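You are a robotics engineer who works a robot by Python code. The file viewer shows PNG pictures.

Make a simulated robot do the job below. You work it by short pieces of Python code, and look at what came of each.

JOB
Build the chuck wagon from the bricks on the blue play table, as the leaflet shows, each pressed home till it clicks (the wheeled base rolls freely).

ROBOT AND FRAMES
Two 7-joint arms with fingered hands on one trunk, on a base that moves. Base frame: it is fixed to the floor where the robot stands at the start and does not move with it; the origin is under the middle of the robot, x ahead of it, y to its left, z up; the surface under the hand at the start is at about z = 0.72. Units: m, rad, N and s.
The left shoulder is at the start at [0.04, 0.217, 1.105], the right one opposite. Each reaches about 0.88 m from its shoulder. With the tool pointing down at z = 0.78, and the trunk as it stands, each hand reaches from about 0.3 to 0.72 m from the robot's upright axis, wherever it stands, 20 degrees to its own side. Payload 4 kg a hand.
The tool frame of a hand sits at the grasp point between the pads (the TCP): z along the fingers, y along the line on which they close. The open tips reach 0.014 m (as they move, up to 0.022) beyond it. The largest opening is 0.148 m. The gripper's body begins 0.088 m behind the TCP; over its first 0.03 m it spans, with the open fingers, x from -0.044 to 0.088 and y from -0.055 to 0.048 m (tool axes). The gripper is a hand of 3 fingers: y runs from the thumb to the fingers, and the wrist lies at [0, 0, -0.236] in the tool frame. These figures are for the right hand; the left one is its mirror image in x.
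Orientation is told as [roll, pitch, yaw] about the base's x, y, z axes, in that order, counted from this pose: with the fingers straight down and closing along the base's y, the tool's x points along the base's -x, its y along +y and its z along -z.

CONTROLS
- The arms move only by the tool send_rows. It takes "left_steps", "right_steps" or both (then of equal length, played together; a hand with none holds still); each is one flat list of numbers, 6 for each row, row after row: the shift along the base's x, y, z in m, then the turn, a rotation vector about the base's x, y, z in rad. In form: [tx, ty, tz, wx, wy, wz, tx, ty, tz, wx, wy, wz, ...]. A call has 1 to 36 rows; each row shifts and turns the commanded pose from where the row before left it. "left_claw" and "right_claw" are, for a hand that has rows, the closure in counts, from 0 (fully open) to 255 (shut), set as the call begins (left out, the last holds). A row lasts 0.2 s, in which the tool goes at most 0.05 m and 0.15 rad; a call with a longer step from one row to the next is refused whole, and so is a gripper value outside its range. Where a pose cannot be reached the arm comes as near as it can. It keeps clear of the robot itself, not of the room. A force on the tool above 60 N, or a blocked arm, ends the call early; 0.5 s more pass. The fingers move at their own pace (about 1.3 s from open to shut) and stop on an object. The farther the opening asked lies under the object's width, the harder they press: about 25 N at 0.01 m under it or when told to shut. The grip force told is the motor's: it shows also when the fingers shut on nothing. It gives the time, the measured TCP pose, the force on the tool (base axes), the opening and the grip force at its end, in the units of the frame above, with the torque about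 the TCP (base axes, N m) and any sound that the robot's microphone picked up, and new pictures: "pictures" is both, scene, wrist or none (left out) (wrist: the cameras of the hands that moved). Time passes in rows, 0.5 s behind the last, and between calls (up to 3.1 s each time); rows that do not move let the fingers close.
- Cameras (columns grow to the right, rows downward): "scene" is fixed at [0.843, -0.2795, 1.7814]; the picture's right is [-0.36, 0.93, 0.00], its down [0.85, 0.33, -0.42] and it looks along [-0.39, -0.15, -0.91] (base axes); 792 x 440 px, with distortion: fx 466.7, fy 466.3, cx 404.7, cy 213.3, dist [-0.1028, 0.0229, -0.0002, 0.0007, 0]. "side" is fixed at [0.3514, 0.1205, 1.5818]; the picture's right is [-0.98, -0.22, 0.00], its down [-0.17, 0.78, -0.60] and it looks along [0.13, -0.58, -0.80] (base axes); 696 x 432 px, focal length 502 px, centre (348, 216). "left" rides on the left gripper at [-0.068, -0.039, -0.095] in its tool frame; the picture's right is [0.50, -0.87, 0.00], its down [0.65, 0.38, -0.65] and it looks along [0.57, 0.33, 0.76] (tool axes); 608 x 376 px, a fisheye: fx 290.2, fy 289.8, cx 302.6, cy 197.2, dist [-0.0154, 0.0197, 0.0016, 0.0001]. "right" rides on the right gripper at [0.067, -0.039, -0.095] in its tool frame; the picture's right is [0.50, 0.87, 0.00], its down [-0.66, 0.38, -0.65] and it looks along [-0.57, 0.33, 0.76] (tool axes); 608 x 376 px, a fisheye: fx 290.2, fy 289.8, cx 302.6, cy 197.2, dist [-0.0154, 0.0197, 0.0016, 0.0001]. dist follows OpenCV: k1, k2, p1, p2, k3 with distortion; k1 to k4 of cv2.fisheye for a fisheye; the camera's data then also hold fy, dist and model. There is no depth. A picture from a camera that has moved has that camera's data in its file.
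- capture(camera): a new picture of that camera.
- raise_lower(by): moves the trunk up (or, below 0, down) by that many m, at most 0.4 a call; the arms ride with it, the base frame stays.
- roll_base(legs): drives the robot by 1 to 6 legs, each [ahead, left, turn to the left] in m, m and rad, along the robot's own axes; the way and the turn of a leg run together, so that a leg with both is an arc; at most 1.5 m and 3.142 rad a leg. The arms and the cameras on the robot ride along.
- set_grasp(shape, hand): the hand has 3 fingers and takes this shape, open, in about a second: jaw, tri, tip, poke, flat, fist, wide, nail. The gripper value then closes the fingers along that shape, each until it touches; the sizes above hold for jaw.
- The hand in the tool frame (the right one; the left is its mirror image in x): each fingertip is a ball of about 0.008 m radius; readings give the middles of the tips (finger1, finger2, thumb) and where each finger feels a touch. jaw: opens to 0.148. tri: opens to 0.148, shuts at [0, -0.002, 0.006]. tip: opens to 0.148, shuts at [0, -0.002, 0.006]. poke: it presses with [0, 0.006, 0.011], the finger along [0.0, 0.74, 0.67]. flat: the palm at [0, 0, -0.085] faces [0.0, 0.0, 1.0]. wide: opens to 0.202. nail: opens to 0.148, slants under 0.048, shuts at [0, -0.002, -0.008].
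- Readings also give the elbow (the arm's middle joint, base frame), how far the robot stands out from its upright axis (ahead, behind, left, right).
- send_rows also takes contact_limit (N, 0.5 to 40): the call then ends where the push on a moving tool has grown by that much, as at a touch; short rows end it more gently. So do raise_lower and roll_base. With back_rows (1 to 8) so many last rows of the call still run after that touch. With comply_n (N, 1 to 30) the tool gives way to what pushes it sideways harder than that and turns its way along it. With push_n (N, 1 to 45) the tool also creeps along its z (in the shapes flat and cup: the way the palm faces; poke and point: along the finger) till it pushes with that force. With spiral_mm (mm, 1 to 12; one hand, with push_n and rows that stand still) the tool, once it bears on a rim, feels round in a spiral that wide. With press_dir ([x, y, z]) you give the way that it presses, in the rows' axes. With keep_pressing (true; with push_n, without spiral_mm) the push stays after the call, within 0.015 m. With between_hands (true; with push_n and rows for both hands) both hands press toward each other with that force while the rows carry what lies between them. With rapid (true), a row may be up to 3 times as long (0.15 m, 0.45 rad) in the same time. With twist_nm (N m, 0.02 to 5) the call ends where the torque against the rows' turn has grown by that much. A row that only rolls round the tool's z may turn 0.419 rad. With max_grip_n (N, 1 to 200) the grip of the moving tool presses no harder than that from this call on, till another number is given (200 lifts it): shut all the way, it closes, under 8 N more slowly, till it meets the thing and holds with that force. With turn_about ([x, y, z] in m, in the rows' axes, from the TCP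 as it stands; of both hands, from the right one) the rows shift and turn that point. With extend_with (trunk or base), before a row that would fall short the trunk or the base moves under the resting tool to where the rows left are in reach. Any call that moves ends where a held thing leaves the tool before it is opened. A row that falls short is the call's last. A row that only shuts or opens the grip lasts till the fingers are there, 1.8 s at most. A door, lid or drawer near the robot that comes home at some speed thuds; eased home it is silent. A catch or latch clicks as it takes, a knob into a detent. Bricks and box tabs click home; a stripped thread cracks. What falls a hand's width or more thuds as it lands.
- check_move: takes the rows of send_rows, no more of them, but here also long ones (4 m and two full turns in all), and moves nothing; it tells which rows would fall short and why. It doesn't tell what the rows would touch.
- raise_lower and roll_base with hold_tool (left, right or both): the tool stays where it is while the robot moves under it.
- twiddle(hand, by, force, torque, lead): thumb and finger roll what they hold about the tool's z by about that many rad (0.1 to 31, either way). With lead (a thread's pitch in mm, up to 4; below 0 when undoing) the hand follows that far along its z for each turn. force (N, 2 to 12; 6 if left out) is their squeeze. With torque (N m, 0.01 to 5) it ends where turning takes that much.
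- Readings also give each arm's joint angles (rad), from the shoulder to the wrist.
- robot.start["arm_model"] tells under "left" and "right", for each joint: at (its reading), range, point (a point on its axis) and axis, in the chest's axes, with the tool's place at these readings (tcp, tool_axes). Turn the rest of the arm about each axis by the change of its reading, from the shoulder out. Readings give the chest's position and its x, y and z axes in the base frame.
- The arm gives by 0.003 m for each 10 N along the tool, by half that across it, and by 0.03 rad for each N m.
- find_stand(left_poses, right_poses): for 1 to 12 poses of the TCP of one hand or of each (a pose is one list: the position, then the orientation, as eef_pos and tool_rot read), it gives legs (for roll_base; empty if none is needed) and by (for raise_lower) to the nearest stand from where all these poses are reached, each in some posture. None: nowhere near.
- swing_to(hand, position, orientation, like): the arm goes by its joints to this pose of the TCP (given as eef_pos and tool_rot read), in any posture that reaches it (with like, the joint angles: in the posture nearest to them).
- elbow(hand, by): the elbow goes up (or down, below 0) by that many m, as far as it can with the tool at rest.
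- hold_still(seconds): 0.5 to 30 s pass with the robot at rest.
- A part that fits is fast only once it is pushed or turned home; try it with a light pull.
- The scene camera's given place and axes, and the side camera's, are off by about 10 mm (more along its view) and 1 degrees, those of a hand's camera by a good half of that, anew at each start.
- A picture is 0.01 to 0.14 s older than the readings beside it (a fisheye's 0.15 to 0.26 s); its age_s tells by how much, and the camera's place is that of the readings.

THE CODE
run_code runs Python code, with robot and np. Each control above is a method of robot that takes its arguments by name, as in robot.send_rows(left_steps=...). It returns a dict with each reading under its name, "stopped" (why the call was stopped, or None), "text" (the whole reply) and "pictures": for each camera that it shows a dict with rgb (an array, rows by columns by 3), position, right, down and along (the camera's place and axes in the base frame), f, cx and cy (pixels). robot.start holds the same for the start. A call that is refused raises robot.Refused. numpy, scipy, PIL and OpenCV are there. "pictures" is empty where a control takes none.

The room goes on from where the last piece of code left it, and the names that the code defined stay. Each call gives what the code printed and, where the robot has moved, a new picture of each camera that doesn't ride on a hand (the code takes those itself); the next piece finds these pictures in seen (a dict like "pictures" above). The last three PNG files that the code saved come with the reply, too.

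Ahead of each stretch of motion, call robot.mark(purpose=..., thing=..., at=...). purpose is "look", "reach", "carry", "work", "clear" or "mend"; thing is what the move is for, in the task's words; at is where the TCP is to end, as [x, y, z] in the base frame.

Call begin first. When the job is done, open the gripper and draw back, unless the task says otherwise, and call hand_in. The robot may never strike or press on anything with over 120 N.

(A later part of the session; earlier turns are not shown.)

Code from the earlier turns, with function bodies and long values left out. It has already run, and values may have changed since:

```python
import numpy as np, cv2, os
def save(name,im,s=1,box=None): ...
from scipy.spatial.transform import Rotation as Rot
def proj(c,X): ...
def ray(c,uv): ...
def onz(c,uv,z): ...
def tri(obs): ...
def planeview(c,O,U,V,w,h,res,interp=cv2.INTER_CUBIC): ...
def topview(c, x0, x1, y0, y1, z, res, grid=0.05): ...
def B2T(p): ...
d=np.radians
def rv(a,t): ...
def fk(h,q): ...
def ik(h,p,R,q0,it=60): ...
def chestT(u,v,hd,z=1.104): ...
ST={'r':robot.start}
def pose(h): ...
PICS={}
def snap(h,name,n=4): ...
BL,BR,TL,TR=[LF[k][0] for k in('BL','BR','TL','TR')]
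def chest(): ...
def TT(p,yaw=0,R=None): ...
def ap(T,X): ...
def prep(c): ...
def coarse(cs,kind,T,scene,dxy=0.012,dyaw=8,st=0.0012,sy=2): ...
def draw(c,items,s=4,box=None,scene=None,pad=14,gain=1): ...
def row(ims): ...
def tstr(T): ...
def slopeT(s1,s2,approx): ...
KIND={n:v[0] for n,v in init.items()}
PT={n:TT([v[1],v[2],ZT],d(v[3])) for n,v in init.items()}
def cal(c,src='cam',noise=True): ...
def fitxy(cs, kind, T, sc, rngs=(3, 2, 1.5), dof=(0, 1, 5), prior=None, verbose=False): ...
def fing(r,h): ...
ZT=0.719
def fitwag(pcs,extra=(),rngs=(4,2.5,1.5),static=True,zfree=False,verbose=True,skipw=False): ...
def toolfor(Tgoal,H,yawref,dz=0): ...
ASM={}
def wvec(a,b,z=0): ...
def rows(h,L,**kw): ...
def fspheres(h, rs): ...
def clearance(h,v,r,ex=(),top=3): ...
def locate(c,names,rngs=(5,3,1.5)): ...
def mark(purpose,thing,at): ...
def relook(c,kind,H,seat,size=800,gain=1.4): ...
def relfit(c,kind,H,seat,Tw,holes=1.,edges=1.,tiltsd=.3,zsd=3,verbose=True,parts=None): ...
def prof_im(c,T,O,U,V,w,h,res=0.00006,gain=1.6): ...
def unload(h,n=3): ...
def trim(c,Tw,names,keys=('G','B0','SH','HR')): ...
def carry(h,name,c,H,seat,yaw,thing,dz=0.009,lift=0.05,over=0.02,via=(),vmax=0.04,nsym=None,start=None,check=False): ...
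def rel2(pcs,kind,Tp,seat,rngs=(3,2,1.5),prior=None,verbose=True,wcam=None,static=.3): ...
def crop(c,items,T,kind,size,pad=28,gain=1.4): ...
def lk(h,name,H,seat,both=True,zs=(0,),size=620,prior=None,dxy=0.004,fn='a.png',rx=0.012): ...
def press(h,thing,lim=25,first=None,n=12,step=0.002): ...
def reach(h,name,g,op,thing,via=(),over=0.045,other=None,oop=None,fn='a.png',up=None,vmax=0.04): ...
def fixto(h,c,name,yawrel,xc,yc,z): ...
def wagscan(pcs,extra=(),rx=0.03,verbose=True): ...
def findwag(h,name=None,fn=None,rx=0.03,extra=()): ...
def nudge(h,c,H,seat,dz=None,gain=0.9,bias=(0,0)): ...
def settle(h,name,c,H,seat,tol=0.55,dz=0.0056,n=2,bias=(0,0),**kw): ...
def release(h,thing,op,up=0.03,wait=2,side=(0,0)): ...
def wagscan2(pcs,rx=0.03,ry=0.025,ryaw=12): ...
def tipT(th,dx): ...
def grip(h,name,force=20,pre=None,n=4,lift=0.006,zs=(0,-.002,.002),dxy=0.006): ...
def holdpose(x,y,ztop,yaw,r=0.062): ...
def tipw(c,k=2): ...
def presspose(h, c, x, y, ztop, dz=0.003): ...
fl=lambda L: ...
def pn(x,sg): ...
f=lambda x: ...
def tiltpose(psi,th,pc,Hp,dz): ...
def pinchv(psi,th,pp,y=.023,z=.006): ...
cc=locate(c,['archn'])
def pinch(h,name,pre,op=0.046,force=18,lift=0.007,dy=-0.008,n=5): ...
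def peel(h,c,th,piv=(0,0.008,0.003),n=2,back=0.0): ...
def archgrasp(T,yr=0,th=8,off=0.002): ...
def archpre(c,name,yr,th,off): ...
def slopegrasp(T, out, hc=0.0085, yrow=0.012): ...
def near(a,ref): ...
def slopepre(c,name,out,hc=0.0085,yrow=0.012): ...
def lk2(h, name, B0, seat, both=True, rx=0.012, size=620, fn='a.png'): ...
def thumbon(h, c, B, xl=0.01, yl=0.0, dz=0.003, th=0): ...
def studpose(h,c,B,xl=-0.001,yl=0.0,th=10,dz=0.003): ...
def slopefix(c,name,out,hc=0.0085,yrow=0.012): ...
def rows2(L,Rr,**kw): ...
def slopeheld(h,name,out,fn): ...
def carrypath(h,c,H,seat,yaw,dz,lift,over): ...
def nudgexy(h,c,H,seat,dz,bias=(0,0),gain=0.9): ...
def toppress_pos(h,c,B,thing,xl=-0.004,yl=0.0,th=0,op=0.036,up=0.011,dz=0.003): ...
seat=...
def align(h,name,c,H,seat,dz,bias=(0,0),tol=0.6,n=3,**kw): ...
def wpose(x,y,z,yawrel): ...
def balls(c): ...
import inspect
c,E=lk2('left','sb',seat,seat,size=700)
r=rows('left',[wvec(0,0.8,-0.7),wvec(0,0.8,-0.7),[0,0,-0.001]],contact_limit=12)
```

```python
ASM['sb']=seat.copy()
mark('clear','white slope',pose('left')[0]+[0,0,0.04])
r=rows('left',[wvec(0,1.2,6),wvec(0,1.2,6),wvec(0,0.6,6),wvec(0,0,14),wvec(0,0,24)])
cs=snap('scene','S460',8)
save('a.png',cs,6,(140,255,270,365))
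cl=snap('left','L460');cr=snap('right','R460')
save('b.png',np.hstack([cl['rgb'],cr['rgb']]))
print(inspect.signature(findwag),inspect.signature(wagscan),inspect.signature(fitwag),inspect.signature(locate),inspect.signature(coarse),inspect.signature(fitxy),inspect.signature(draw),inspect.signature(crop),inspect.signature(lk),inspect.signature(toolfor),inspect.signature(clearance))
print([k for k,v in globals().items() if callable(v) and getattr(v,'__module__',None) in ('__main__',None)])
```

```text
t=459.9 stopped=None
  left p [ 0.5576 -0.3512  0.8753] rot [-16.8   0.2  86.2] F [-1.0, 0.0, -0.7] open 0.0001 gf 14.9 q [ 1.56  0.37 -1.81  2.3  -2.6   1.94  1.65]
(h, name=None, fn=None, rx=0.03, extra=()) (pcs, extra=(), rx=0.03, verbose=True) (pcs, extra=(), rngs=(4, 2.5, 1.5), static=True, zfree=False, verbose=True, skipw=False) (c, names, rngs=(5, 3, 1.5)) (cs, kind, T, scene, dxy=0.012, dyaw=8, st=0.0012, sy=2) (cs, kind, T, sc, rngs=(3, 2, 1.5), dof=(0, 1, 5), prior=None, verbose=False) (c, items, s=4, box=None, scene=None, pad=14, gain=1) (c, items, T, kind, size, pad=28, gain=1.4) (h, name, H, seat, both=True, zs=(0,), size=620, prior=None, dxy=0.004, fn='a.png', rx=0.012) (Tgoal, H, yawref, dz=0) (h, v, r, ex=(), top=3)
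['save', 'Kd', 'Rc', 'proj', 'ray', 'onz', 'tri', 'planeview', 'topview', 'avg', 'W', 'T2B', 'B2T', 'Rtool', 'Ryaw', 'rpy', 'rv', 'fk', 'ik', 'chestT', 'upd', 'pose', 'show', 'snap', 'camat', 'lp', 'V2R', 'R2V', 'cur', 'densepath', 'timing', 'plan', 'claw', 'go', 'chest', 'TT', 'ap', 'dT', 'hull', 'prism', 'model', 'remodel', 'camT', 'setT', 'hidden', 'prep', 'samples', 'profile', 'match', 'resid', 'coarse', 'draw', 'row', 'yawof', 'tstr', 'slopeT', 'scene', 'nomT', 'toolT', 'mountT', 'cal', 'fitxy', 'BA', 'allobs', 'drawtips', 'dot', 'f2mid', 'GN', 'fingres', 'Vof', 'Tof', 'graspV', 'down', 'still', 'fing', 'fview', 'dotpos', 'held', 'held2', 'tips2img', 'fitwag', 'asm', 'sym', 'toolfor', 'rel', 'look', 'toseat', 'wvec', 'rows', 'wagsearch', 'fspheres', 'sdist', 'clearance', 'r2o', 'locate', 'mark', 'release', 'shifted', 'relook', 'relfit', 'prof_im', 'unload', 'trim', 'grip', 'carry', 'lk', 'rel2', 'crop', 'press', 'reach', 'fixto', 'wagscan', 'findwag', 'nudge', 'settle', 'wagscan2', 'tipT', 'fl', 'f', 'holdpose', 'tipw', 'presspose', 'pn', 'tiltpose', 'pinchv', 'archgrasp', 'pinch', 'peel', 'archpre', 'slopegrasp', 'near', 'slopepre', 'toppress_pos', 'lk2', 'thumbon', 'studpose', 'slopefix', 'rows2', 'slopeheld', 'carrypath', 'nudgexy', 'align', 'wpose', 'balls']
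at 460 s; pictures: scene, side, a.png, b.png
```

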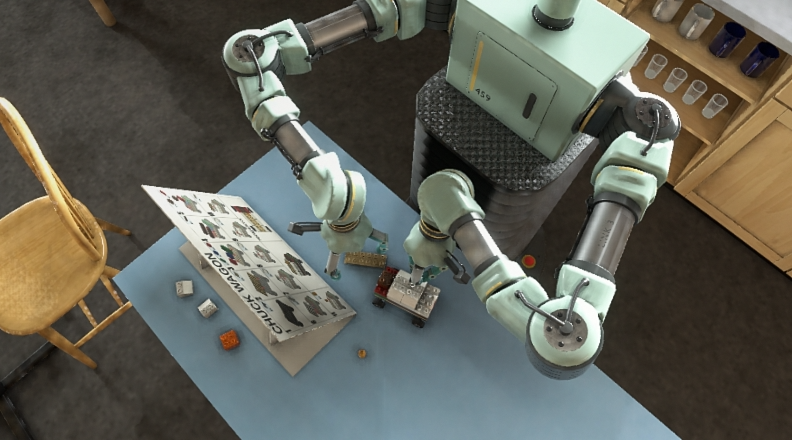

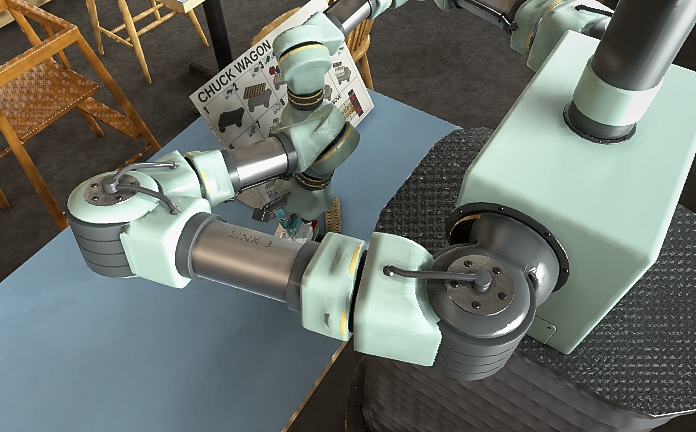

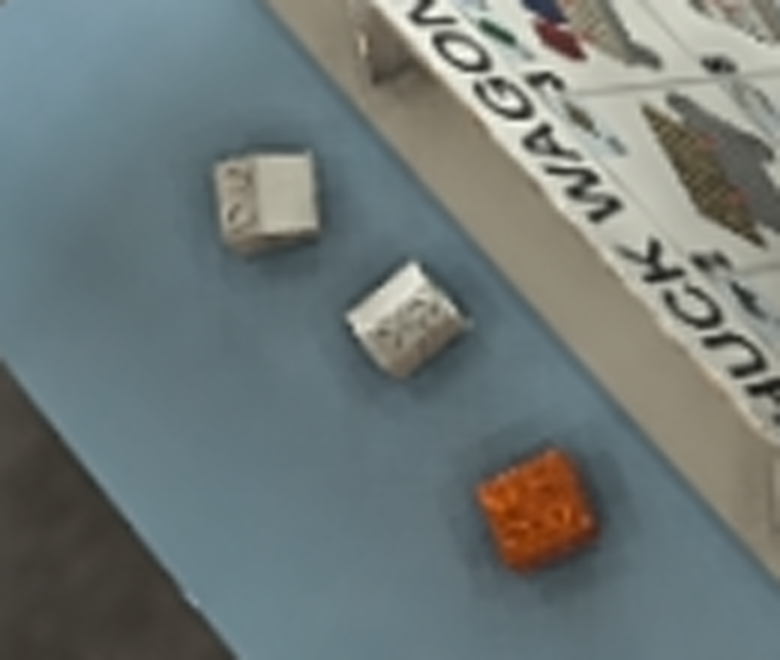

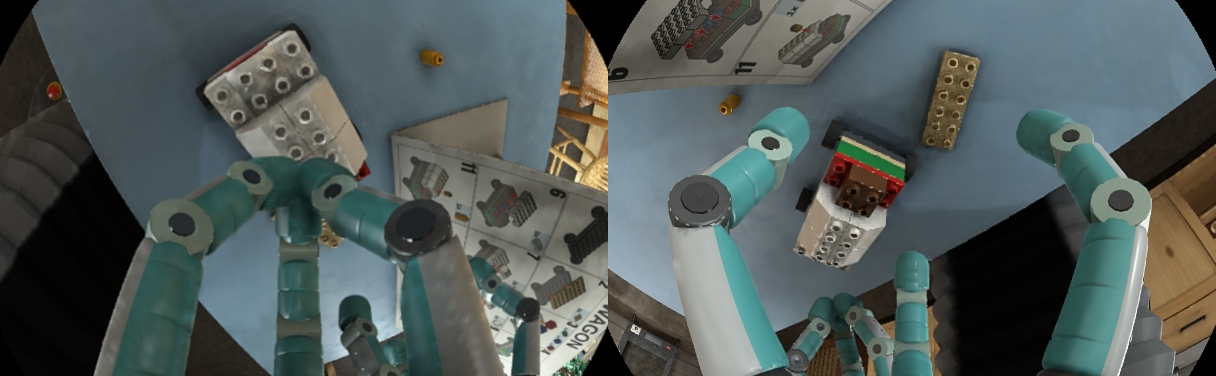

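```python
try:
    findwag('left',fn='c.png')
except Exception as e: print('err',e)
print(tstr(PT['wagon']))
cc=cal(cs)
print(cc['position'])
# corners seen in the zoom (px in the 6x crop)
def zp(x,y): return np.array([[140+(x+.5)/6-.5,255+(y+.5)/6-.5]])
print('A studs',onz(cc,zp(237,182),ZT+.0235),onz(cc,zp(238,212),ZT+.0235))
print('A low edge',onz(cc,zp(311,153),ZT+.003),onz(cc,zp(319,229),ZT+.003))
print('A top edge',onz(cc,zp(255,157),ZT+.0192),onz(cc,zp(262,233),ZT+.0192),onz(cc,zp(216,162),ZT+.0192),onz(cc,zp(222,238),ZT+.0192))
print('B studs',onz(cc,zp(394,332),ZT+.0235),onz(cc,zp(424,310),ZT+.0235))
print('B low edge',onz(cc,zp(347,317),ZT+.003),onz(cc,zp(413,262),ZT+.003))
print('orange',onz(cc,zp(535,510),ZT+.0192))
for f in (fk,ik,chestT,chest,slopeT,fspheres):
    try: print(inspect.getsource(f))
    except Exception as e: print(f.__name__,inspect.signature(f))
print(robot.start['arm_model']['right'])
```

```text
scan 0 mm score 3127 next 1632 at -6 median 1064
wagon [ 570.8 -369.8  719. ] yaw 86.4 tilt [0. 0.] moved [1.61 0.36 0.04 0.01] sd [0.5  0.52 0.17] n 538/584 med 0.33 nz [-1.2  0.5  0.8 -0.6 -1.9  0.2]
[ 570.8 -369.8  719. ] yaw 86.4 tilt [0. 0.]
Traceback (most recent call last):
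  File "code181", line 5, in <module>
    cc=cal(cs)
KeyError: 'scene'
at 460 s; pictures: c.png
```

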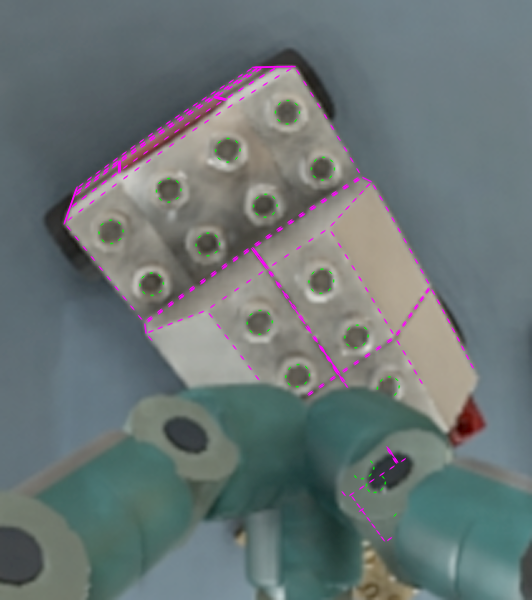

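```python
cc=cs
def zp(x,y): return np.array([[140+(x+.5)/6-.5,255+(y+.5)/6-.5]])
print('A studs',onz(cc,zp(237,182),ZT+.0235),onz(cc,zp(238,212),ZT+.0235))
print('A low edge',onz(cc,zp(311,153),ZT+.003),onz(cc,zp(319,229),ZT+.003))
print('A top edge',onz(cc,zp(255,157),ZT+.0192),onz(cc,zp(262,233),ZT+.0192),onz(cc,zp(216,162),ZT+.0192),onz(cc,zp(222,238),ZT+.0192))
print('B studs',onz(cc,zp(394,332),ZT+.0235),onz(cc,zp(424,310),ZT+.0235))
print('B low edge',onz(cc,zp(347,317),ZT+.003),onz(cc,zp(413,262),ZT+.003))
print('orange',onz(cc,zp(535,510),ZT+.0192))
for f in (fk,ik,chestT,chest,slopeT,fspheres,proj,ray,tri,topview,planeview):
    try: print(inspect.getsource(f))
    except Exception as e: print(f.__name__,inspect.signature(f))
print(robot.start['arm_model']['right'])
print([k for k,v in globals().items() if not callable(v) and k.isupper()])
def unc(c): 
    c=dict(c);return c
print(proj(cs,np.array([PT['cone'][:3,3]+[0,0,.01],PT['p26'][:3,3]+[0,0,.006]])))
save('a.png',cs,6,(330,240,450,370))
```

```text
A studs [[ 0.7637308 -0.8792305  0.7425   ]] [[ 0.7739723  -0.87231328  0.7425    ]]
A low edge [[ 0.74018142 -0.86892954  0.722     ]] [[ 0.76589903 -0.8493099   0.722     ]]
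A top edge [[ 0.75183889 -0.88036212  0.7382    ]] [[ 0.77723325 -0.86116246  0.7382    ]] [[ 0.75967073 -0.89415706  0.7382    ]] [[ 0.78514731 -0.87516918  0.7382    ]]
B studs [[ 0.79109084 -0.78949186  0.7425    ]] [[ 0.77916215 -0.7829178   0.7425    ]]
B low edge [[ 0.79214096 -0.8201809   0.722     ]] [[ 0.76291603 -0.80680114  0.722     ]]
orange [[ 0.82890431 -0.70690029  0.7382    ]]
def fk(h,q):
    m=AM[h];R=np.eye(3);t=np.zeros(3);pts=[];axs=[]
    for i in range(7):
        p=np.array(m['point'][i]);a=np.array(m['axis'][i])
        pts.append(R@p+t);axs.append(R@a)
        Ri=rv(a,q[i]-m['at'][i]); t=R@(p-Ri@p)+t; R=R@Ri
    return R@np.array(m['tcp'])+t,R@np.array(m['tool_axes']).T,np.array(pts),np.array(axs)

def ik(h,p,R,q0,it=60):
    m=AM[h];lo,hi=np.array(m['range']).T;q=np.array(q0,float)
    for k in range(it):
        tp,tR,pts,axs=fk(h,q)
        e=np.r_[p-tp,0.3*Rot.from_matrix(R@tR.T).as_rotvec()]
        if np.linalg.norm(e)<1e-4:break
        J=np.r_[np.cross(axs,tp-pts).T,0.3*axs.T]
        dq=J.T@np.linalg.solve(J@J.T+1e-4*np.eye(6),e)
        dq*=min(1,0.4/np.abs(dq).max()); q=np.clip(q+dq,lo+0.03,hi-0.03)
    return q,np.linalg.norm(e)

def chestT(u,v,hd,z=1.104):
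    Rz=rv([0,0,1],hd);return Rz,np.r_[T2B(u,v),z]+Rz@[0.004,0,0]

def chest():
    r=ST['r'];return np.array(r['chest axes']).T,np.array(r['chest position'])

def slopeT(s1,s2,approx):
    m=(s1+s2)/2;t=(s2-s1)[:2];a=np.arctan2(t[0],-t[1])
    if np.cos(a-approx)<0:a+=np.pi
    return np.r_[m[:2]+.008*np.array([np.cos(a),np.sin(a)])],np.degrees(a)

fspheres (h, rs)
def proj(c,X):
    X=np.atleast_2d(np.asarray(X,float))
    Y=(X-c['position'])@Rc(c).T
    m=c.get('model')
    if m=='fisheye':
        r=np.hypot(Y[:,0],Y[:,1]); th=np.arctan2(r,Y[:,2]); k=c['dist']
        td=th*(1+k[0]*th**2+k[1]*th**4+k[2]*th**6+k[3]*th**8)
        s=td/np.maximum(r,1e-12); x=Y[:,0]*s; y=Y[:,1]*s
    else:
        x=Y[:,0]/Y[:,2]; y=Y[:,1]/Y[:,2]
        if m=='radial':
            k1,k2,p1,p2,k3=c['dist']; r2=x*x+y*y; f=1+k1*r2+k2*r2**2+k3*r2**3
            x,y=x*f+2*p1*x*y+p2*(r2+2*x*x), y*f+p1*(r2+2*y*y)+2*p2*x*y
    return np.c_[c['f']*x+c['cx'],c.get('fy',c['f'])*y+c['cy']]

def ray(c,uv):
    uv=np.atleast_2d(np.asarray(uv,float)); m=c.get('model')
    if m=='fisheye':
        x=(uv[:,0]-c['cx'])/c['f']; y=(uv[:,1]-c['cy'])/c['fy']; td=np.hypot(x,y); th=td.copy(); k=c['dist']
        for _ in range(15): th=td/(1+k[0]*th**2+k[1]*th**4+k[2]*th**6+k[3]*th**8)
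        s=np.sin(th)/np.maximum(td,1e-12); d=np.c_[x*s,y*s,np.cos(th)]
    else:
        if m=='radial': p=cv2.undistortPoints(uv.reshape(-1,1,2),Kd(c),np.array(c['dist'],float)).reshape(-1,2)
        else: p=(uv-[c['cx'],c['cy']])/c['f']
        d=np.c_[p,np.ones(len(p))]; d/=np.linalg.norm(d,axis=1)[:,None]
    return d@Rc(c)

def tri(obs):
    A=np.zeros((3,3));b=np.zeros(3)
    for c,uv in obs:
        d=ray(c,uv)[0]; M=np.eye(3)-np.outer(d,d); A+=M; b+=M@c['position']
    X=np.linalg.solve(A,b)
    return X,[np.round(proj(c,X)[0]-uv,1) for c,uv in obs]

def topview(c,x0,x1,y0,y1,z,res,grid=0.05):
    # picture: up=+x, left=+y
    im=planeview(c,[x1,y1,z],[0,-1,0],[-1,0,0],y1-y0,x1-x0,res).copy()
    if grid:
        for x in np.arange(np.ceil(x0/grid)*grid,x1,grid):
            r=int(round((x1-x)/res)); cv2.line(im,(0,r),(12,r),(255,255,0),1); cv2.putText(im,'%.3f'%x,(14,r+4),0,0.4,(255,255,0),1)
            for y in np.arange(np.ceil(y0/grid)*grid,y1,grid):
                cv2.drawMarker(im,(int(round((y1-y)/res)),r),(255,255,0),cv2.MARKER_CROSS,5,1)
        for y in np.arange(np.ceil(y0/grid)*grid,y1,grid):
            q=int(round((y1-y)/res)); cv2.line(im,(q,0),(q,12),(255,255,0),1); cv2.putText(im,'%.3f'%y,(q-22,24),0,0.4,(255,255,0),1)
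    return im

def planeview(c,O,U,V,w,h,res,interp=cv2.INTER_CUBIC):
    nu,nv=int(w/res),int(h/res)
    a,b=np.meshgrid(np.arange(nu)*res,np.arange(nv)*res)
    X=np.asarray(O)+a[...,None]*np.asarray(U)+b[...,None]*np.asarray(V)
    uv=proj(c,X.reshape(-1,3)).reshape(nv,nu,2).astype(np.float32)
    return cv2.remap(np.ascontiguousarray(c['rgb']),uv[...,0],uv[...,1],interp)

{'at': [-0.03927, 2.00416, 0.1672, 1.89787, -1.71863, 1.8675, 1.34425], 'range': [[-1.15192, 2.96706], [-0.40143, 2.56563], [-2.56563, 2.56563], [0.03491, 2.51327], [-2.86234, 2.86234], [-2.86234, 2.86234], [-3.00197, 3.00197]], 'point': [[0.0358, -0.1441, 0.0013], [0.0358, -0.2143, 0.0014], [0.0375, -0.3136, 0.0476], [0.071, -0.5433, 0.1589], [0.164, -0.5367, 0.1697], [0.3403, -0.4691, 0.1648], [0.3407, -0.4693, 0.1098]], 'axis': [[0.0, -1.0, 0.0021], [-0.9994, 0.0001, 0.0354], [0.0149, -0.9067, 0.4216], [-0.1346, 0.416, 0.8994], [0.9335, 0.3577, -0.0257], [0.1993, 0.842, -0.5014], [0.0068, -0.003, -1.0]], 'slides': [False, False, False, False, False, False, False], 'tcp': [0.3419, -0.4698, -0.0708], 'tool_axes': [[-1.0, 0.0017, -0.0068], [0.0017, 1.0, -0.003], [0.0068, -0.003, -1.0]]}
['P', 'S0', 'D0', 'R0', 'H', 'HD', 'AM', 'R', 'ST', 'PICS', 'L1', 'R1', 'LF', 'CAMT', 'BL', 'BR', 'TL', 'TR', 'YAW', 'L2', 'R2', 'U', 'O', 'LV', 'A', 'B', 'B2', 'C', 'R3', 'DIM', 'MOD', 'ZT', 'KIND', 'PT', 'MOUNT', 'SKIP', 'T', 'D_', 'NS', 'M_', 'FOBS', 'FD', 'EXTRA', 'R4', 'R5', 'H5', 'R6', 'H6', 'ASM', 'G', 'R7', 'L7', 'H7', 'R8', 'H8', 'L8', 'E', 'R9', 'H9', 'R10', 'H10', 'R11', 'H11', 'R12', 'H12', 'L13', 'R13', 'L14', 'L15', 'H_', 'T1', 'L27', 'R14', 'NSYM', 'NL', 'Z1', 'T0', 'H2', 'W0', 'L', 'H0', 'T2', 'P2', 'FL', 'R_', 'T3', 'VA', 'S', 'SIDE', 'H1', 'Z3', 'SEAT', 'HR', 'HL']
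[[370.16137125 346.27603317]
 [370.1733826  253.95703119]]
at 460 s; pictures: a.png
```

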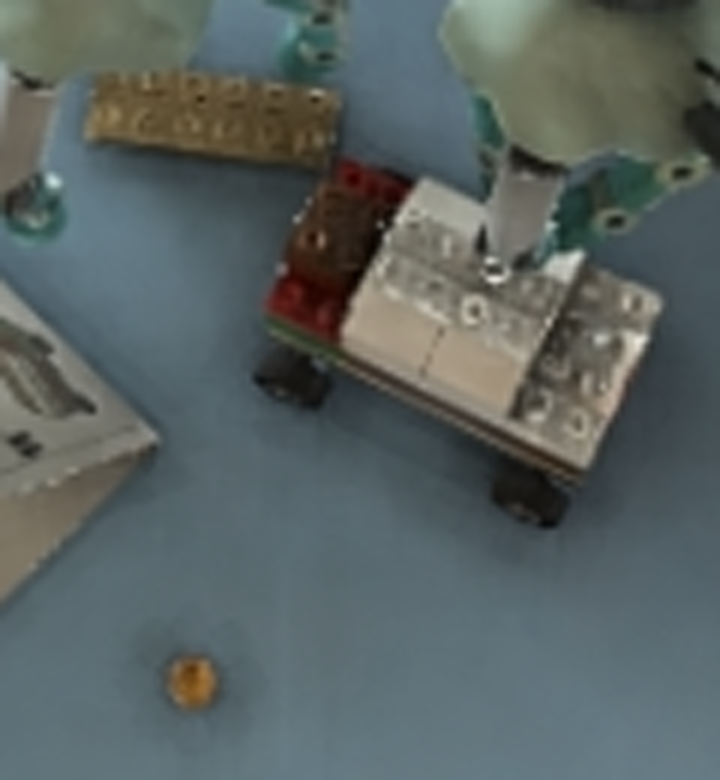

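```python
print(BL,BR,TL,TR)
g=lambda im,gm:(255*(im/255.)**gm).astype(np.uint8)
save('a.png',g(cs['rgb'],0.55),3,(380,0,720,330))
save('b.png',cs,4,(100,160,400,400))
c2=snap('side','SD460',8);save('c.png',g(c2['rgb'],0.6),2)
print(list(PICS)[:40])
```

```text
[ 0.64810814 -0.46035613  0.71726303] [ 0.49703188 -0.84995752  0.72368248] [ 0.7971698  -0.51985235  0.98533197] [ 0.63708527 -0.90905744  0.99023883]
['L1', 'R1', 'L2', 'R2', 'R3', 'R0', 'R4', 'R5', 'R6', 'R6b', 'R7', 'L7', 'R8', 'R8o', 'R9', 'R9o', 'R10', 'R10o', 'R11', 'R11o', 'R12', 'R12o', 'L13', 'R13', 'L14', 'L15', 'L16', 'L17', 'L18', 'L19', 'L20', 'L21', 'L22', 'L23', 'L24', 'L25', 'L26', 'L27', 'R14', 'red_g']
at 460 s; pictures: a.png, b.png, c.png
```

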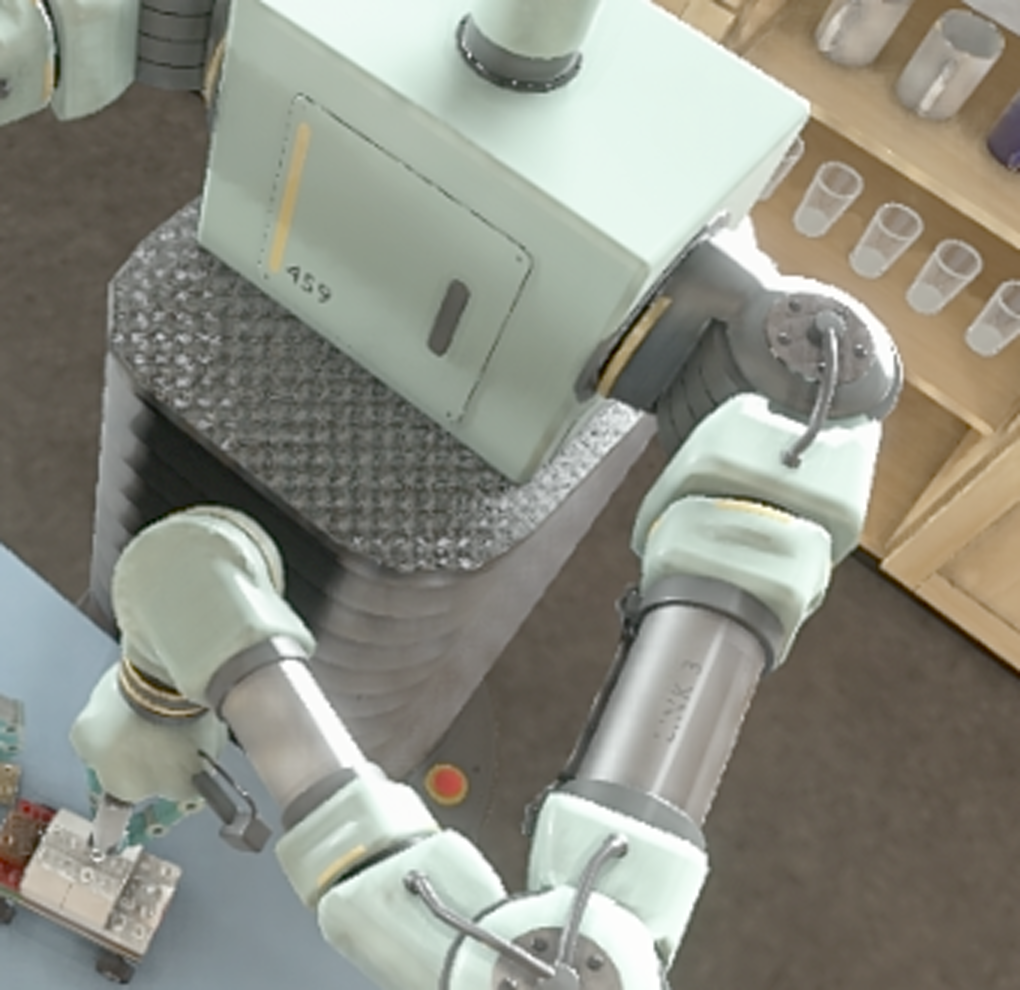

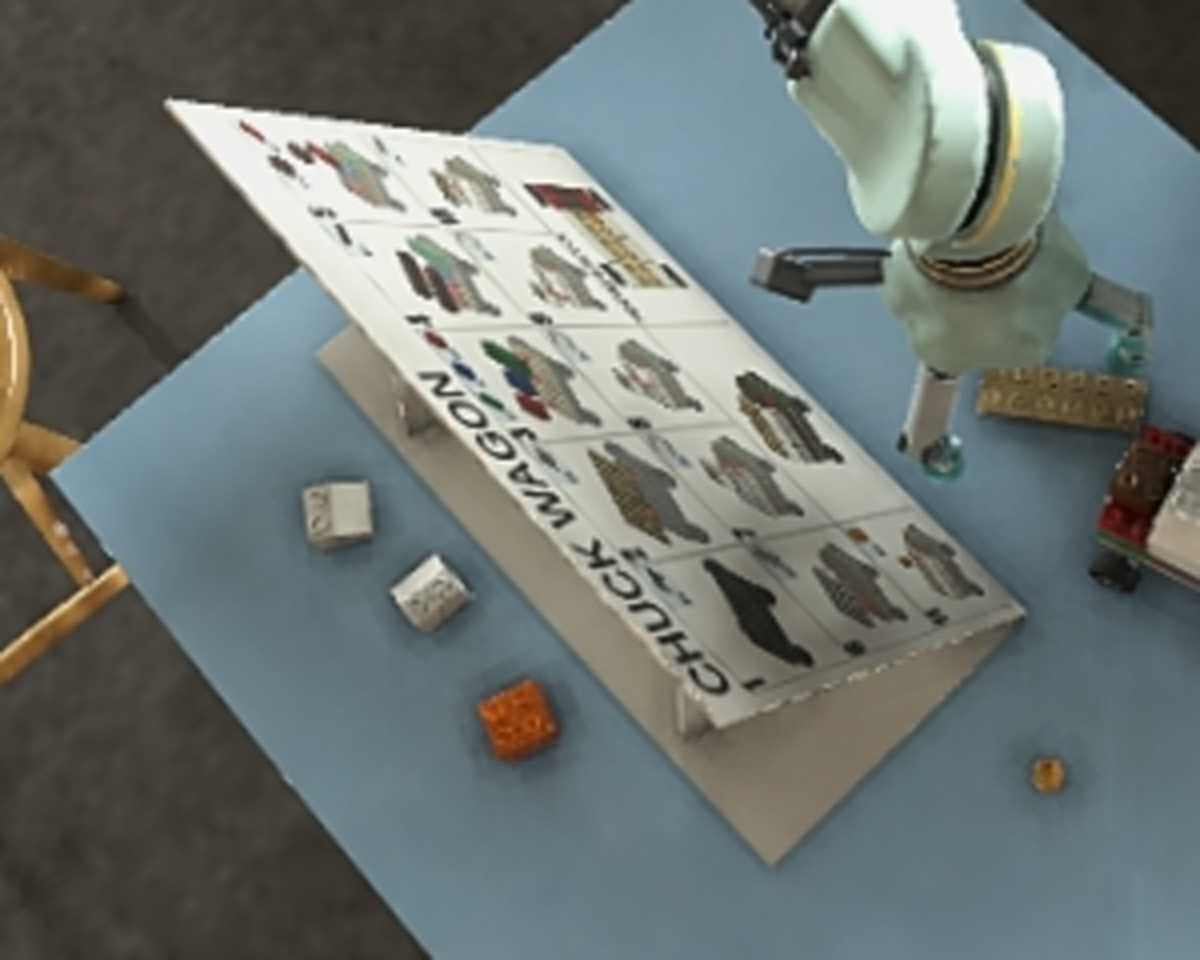

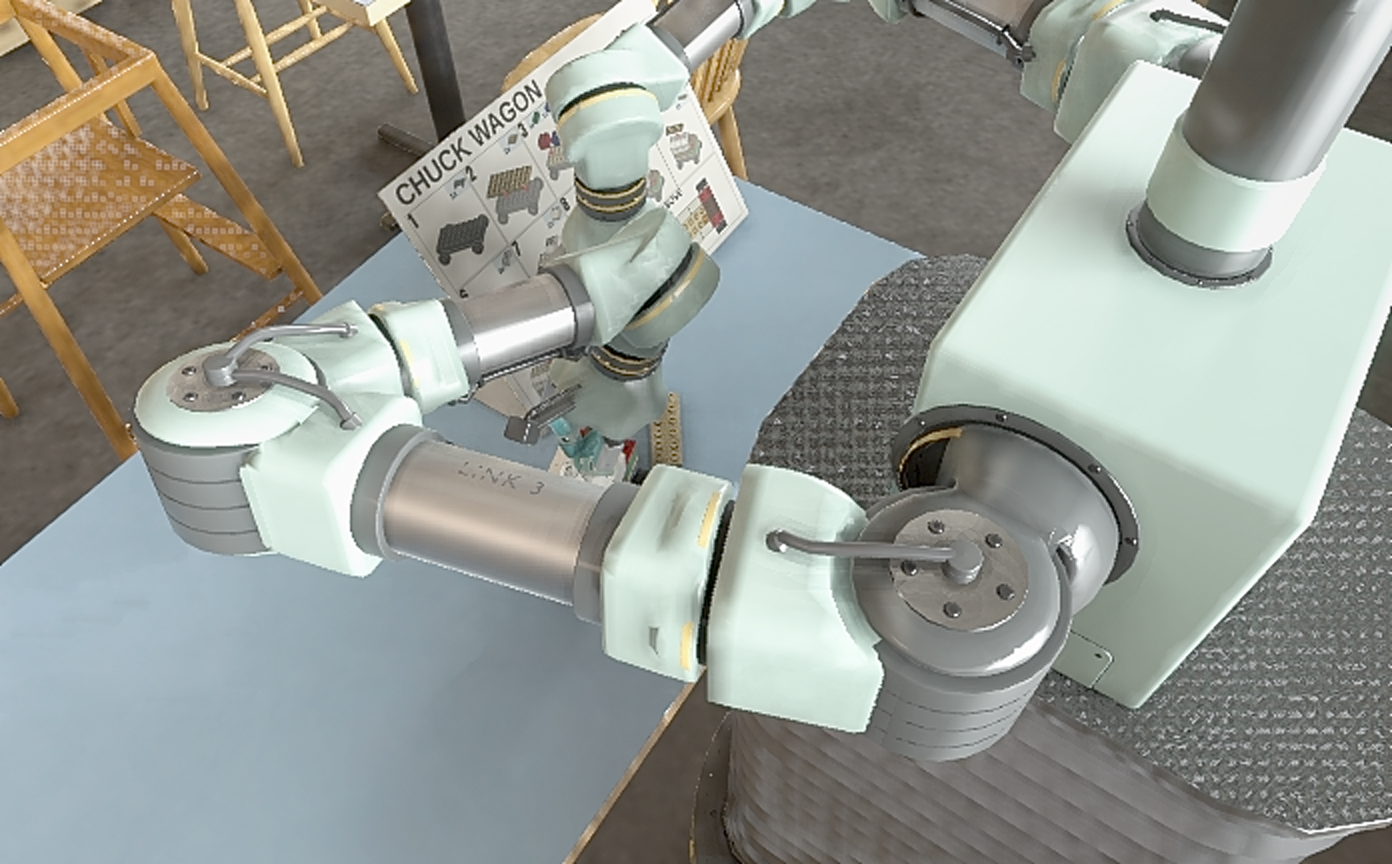

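```python
from scipy.optimize import least_squares
def zb(x,y): return [100+(x+.5)/4-.5,160+(y+.5)/4-.5]
def za(x,y): return [330+(x+.5)/6-.5,240+(y+.5)/6-.5]
Wg=PT['wagon'];Pp=PT['p26']
w=lambda T,*p:np.ravel(ap(T,np.array(p)*1e-3))
obs=[(BL,zb(1024,613),1.5),(BR,zb(562,147),2.5),(TL,zb(722,725),2),(TR,zb(167,102),3),(w(PT['cone'],0,0,20),za(192,681),.6),
(w(Wg,64,-32,76.5),za(590,466),.7),(w(Wg,64,32,76.5),za(662,300),.7),(w(Wg,-64,-32,63.7),za(268,311),.7),(w(Wg,-32,32,79),za(424,178),1),(w(Wg,32,-32,79),za(512,412),1),
(w(Pp,48,-16,6.4),za(334,152),.8),(w(Pp,-48,-16,6.4),za(86,130),.8),(w(Pp,48,16,6.4),za(342,93),.8)]
def mk(x,c=cs):
    c=dict(c);R=Rot.from_rotvec(x[3:6]).as_matrix();c['position']=np.array(c['position'])+x[:3]
    for k in('right','down','along'):c[k]=R@np.array(c[k])
    return c
def res(x):
    c=mk(x);return np.r_[np.concatenate([(proj(c,X)[0]-u)/s for X,u,s in obs]),x[:3]/.012,x[3:]/d(1)]
so=least_squares(res,np.zeros(6));XS=so.x;print(np.round(XS[:3]*1e3,1),np.round(np.degrees(XS[3:]),2));cc=mk(XS)
for X,u,s in obs:print(np.round(proj(cc,X)[0]-u,1))
def uv(p):return np.round(B2T(np.ravel(p)),3)
print('table corners',uv(onz(cc,[zb(50,472)],ZT)),uv(onz(cc,[[307,121]],ZT)), uv(onz(cc,[[677,439]],ZT)),uv(onz(cc,[[241,439]],ZT)))
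print('plate corners',uv(onz(cc,[zb(316,353)],ZT+.002)),uv(onz(cc,[zb(772,866)],ZT+.002)))
print('strut feet',uv(onz(cc,[zb(412,435)],ZT+.002)),uv(onz(cc,[zb(690,738)],ZT+.002)))
print('leaflet',uv(BL),uv(BR),uv(TL),uv(TR))
sA=[np.ravel(onz(cc,zp(*p),ZT+.0235)) for p in((237,182),(238,212))];sB=[np.ravel(onz(cc,zp(*p),ZT+.0235)) for p in((394,332),(424,310))]
for n,s_,a in(('se',sA,d(126)),('sf',sB,d(-117))):
    p,y=slopeT(s_[0],s_[1],a);KIND[n]='slope';T=TT([p[0],p[1],ZT],d(y))
    cp=prep(cc) 
    T=coarse([cp],'slope',T,[],0.004,10,0.001,2);T,inf=fitxy([cp],'slope',T,[],(2,1.5,1.2));PT[n]=T;print(n,tstr(T),uv(T[:3,3]),inf)
save('a.png',draw(prep(cc),[('slope',PT['se']),('slope',PT['sf'])],12,(165,270,230,330)))
top=topview(cc,-0.15,0.75,-0.75,0.15,0.93,0.001);save('b.png',top)
```

```text
[ -6.  -18.4 -11.9] [1.62 0.97 1.51]
[0.2 0.8]
[1.4 0.1]
[-5.5  3.7]
[-1.4 -3. ]
[ 0.8 -1.1]
[-0.3 -1.3]
[0.4 0. ]
[-0.3 -0.7]
[0.3 0.7]
[-0.9  0.6]
[-0.5  2.6]
[0.4 0.8]
[ 0.1 -0.3]
table corners [ 1.129 -0.661] [ 0.505 -0.672] [0.482 0.504] [ 1.123 -0.166]
plate corners [ 0.969 -0.608] [ 0.963 -0.187]
strut feet [ 0.957 -0.523] [ 0.95  -0.271]
leaflet [ 0.772 -0.191] [ 0.774 -0.609] [ 0.932 -0.192] [ 0.926 -0.612]
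se [ 757.5 -847.5  719. ] yaw 128.1 tilt [0. 0.] [ 1.015 -0.511] {'n': 78, 'tot': 82, 'med': 0.2, 'sd': array([0.32, 0.31, 1.29])}
sf [ 774.5 -775.   719. ] yaw -110.1 tilt [0. 0.] [ 1.005 -0.437] {'n': 86, 'tot': 86, 'med': 0.16, 'sd': array([0.28, 0.24, 0.95])}
at 460 s; pictures: a.png, b.png
```

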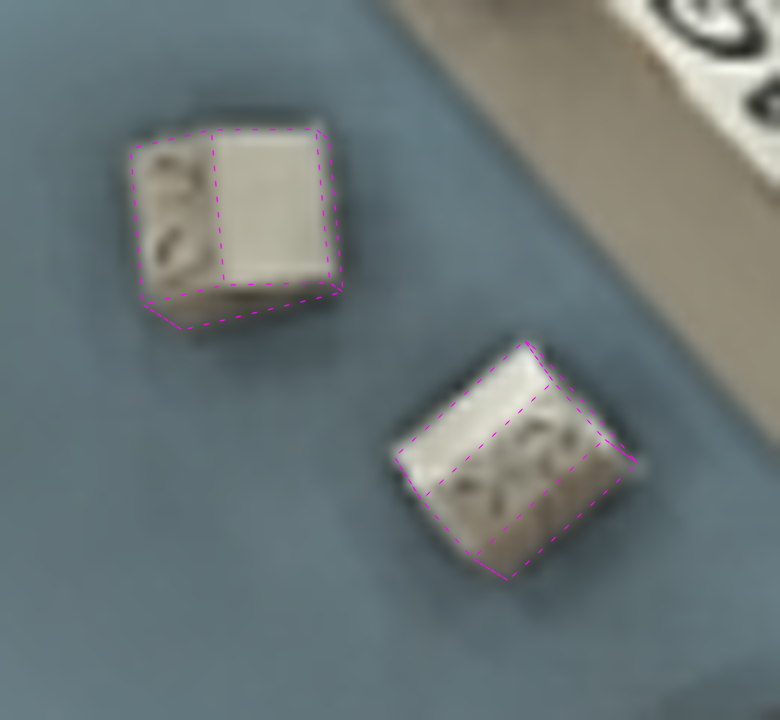

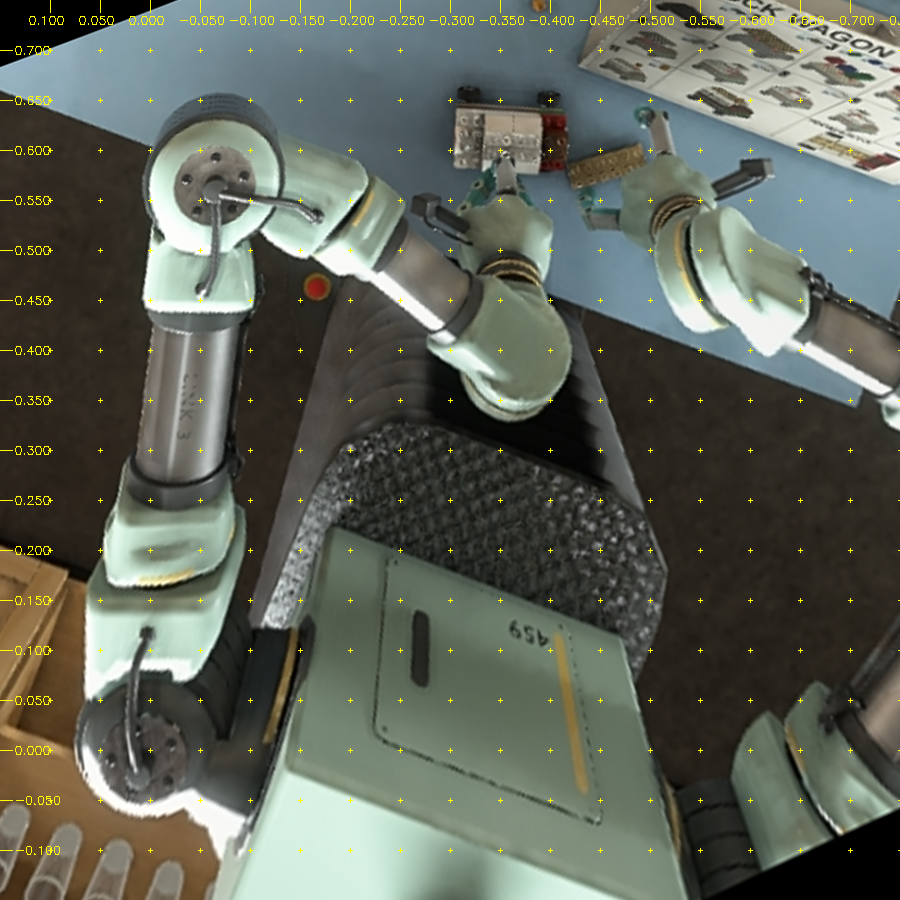

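```python
bx,by,bh=ST['r']['robot x, y, heading']
def rr(f,b,a,r,z,n=12):
    P_=[]
    for (cx,cy,a0) in((f-r,a-r,0),(-b+r,a-r,90),(-b+r,-a+r,180),(f-r,-a+r,270)):
        for t in np.linspace(0,90,n):P_.append([cx+r*np.cos(d(a0+t)),cy+r*np.sin(d(a0+t)),z])
    P_=np.array(P_+[P_[0]]);Q=np.concatenate([np.linspace(P_[i],P_[i+1],8) for i in range(len(P_)-1)]);return Q
def tob(Q):return Q@rv([0,0,1],bh).T+[bx,by,0]
def ov(c,curves,s=2,gm=.6):
    im=cv2.resize(g(c['rgb'],gm),None,fx=s,fy=s,interpolation=cv2.INTER_CUBIC)
    for Q,col in curves:
        U_=(proj(c,Q)+.5)*s-.5;ok=((Q-c['position'])@np.array(c['along']))>0.02
        for p in U_[ok]:
            if np.abs(p).max()<5000:cv2.circle(im,(int(p[0]),int(p[1])),1,col,-1)
    return im
# side camera
def zs(x,y):return [(x+.5)/2-.5,(y+.5)/2-.5]
print(proj(c2,[BR,TL,w(Pp,-48,16,6.4),w(Pp,-48,-16,6.4)])*2)
for nm,o in(('RF',[(cc,[417,97]),(c2,zs(925,257))]),('RF2',[(cc,[417,117]),(c2,zs(868,292))]),('LF',[(cc,[513,190]),(c2,zs(752,450))]),('chest corner',[(cc,[380+641/3,272/3]),(c2,zs(940,340))]),('chest low',[(cc,[380+205/3,243/3]),(c2,zs(940,340))])):
    X,e=tri(o);print(nm,np.round((X-[bx,by,0])@rv([0,0,1],bh),3),e)
cur_=[(tob(rr(.21,.21,.155,.07,z)),col) for z,col in((1.03,(255,0,0)),(.72,(0,255,0)),(.25,(0,255,255)))]+[(tob(rr(.275,.275,.275,.274,.2)),(255,255,0))]
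save('a.png',ov(cc,cur_));save('b.png',ov(c2,cur_));save('c.png',np.vstack([ov(cal(cl),cur_),ov(cal(cr),cur_)]))
```

```text
[[748.98773934 215.40415796]
 [368.17669565 184.92454666]
 [677.97426018 395.29626558]
 [648.69298835 396.50282212]]
RF [ 0.195 -0.132  1.055] [array([1.2, 5.9]), array([ 5.8, -5.2])]
RF2 [ 0.22  -0.103  1.033] [array([2.2, 8.9]), array([ 8.6, -7.8])]
LF [0.21  0.113 1.056] [array([-0.6, -2.1]), array([-2.4,  1.8])]
chest corner [0.106 0.128 1.245] [array([0.1, 0.4]), array([ 0.6, -0.4])]
chest low [ 0.143 -0.088  1.06 ] [array([ 4.8, 18.4]), array([ 18.3, -18. ])]
at 460 s; pictures: a.png, b.png, c.png
```

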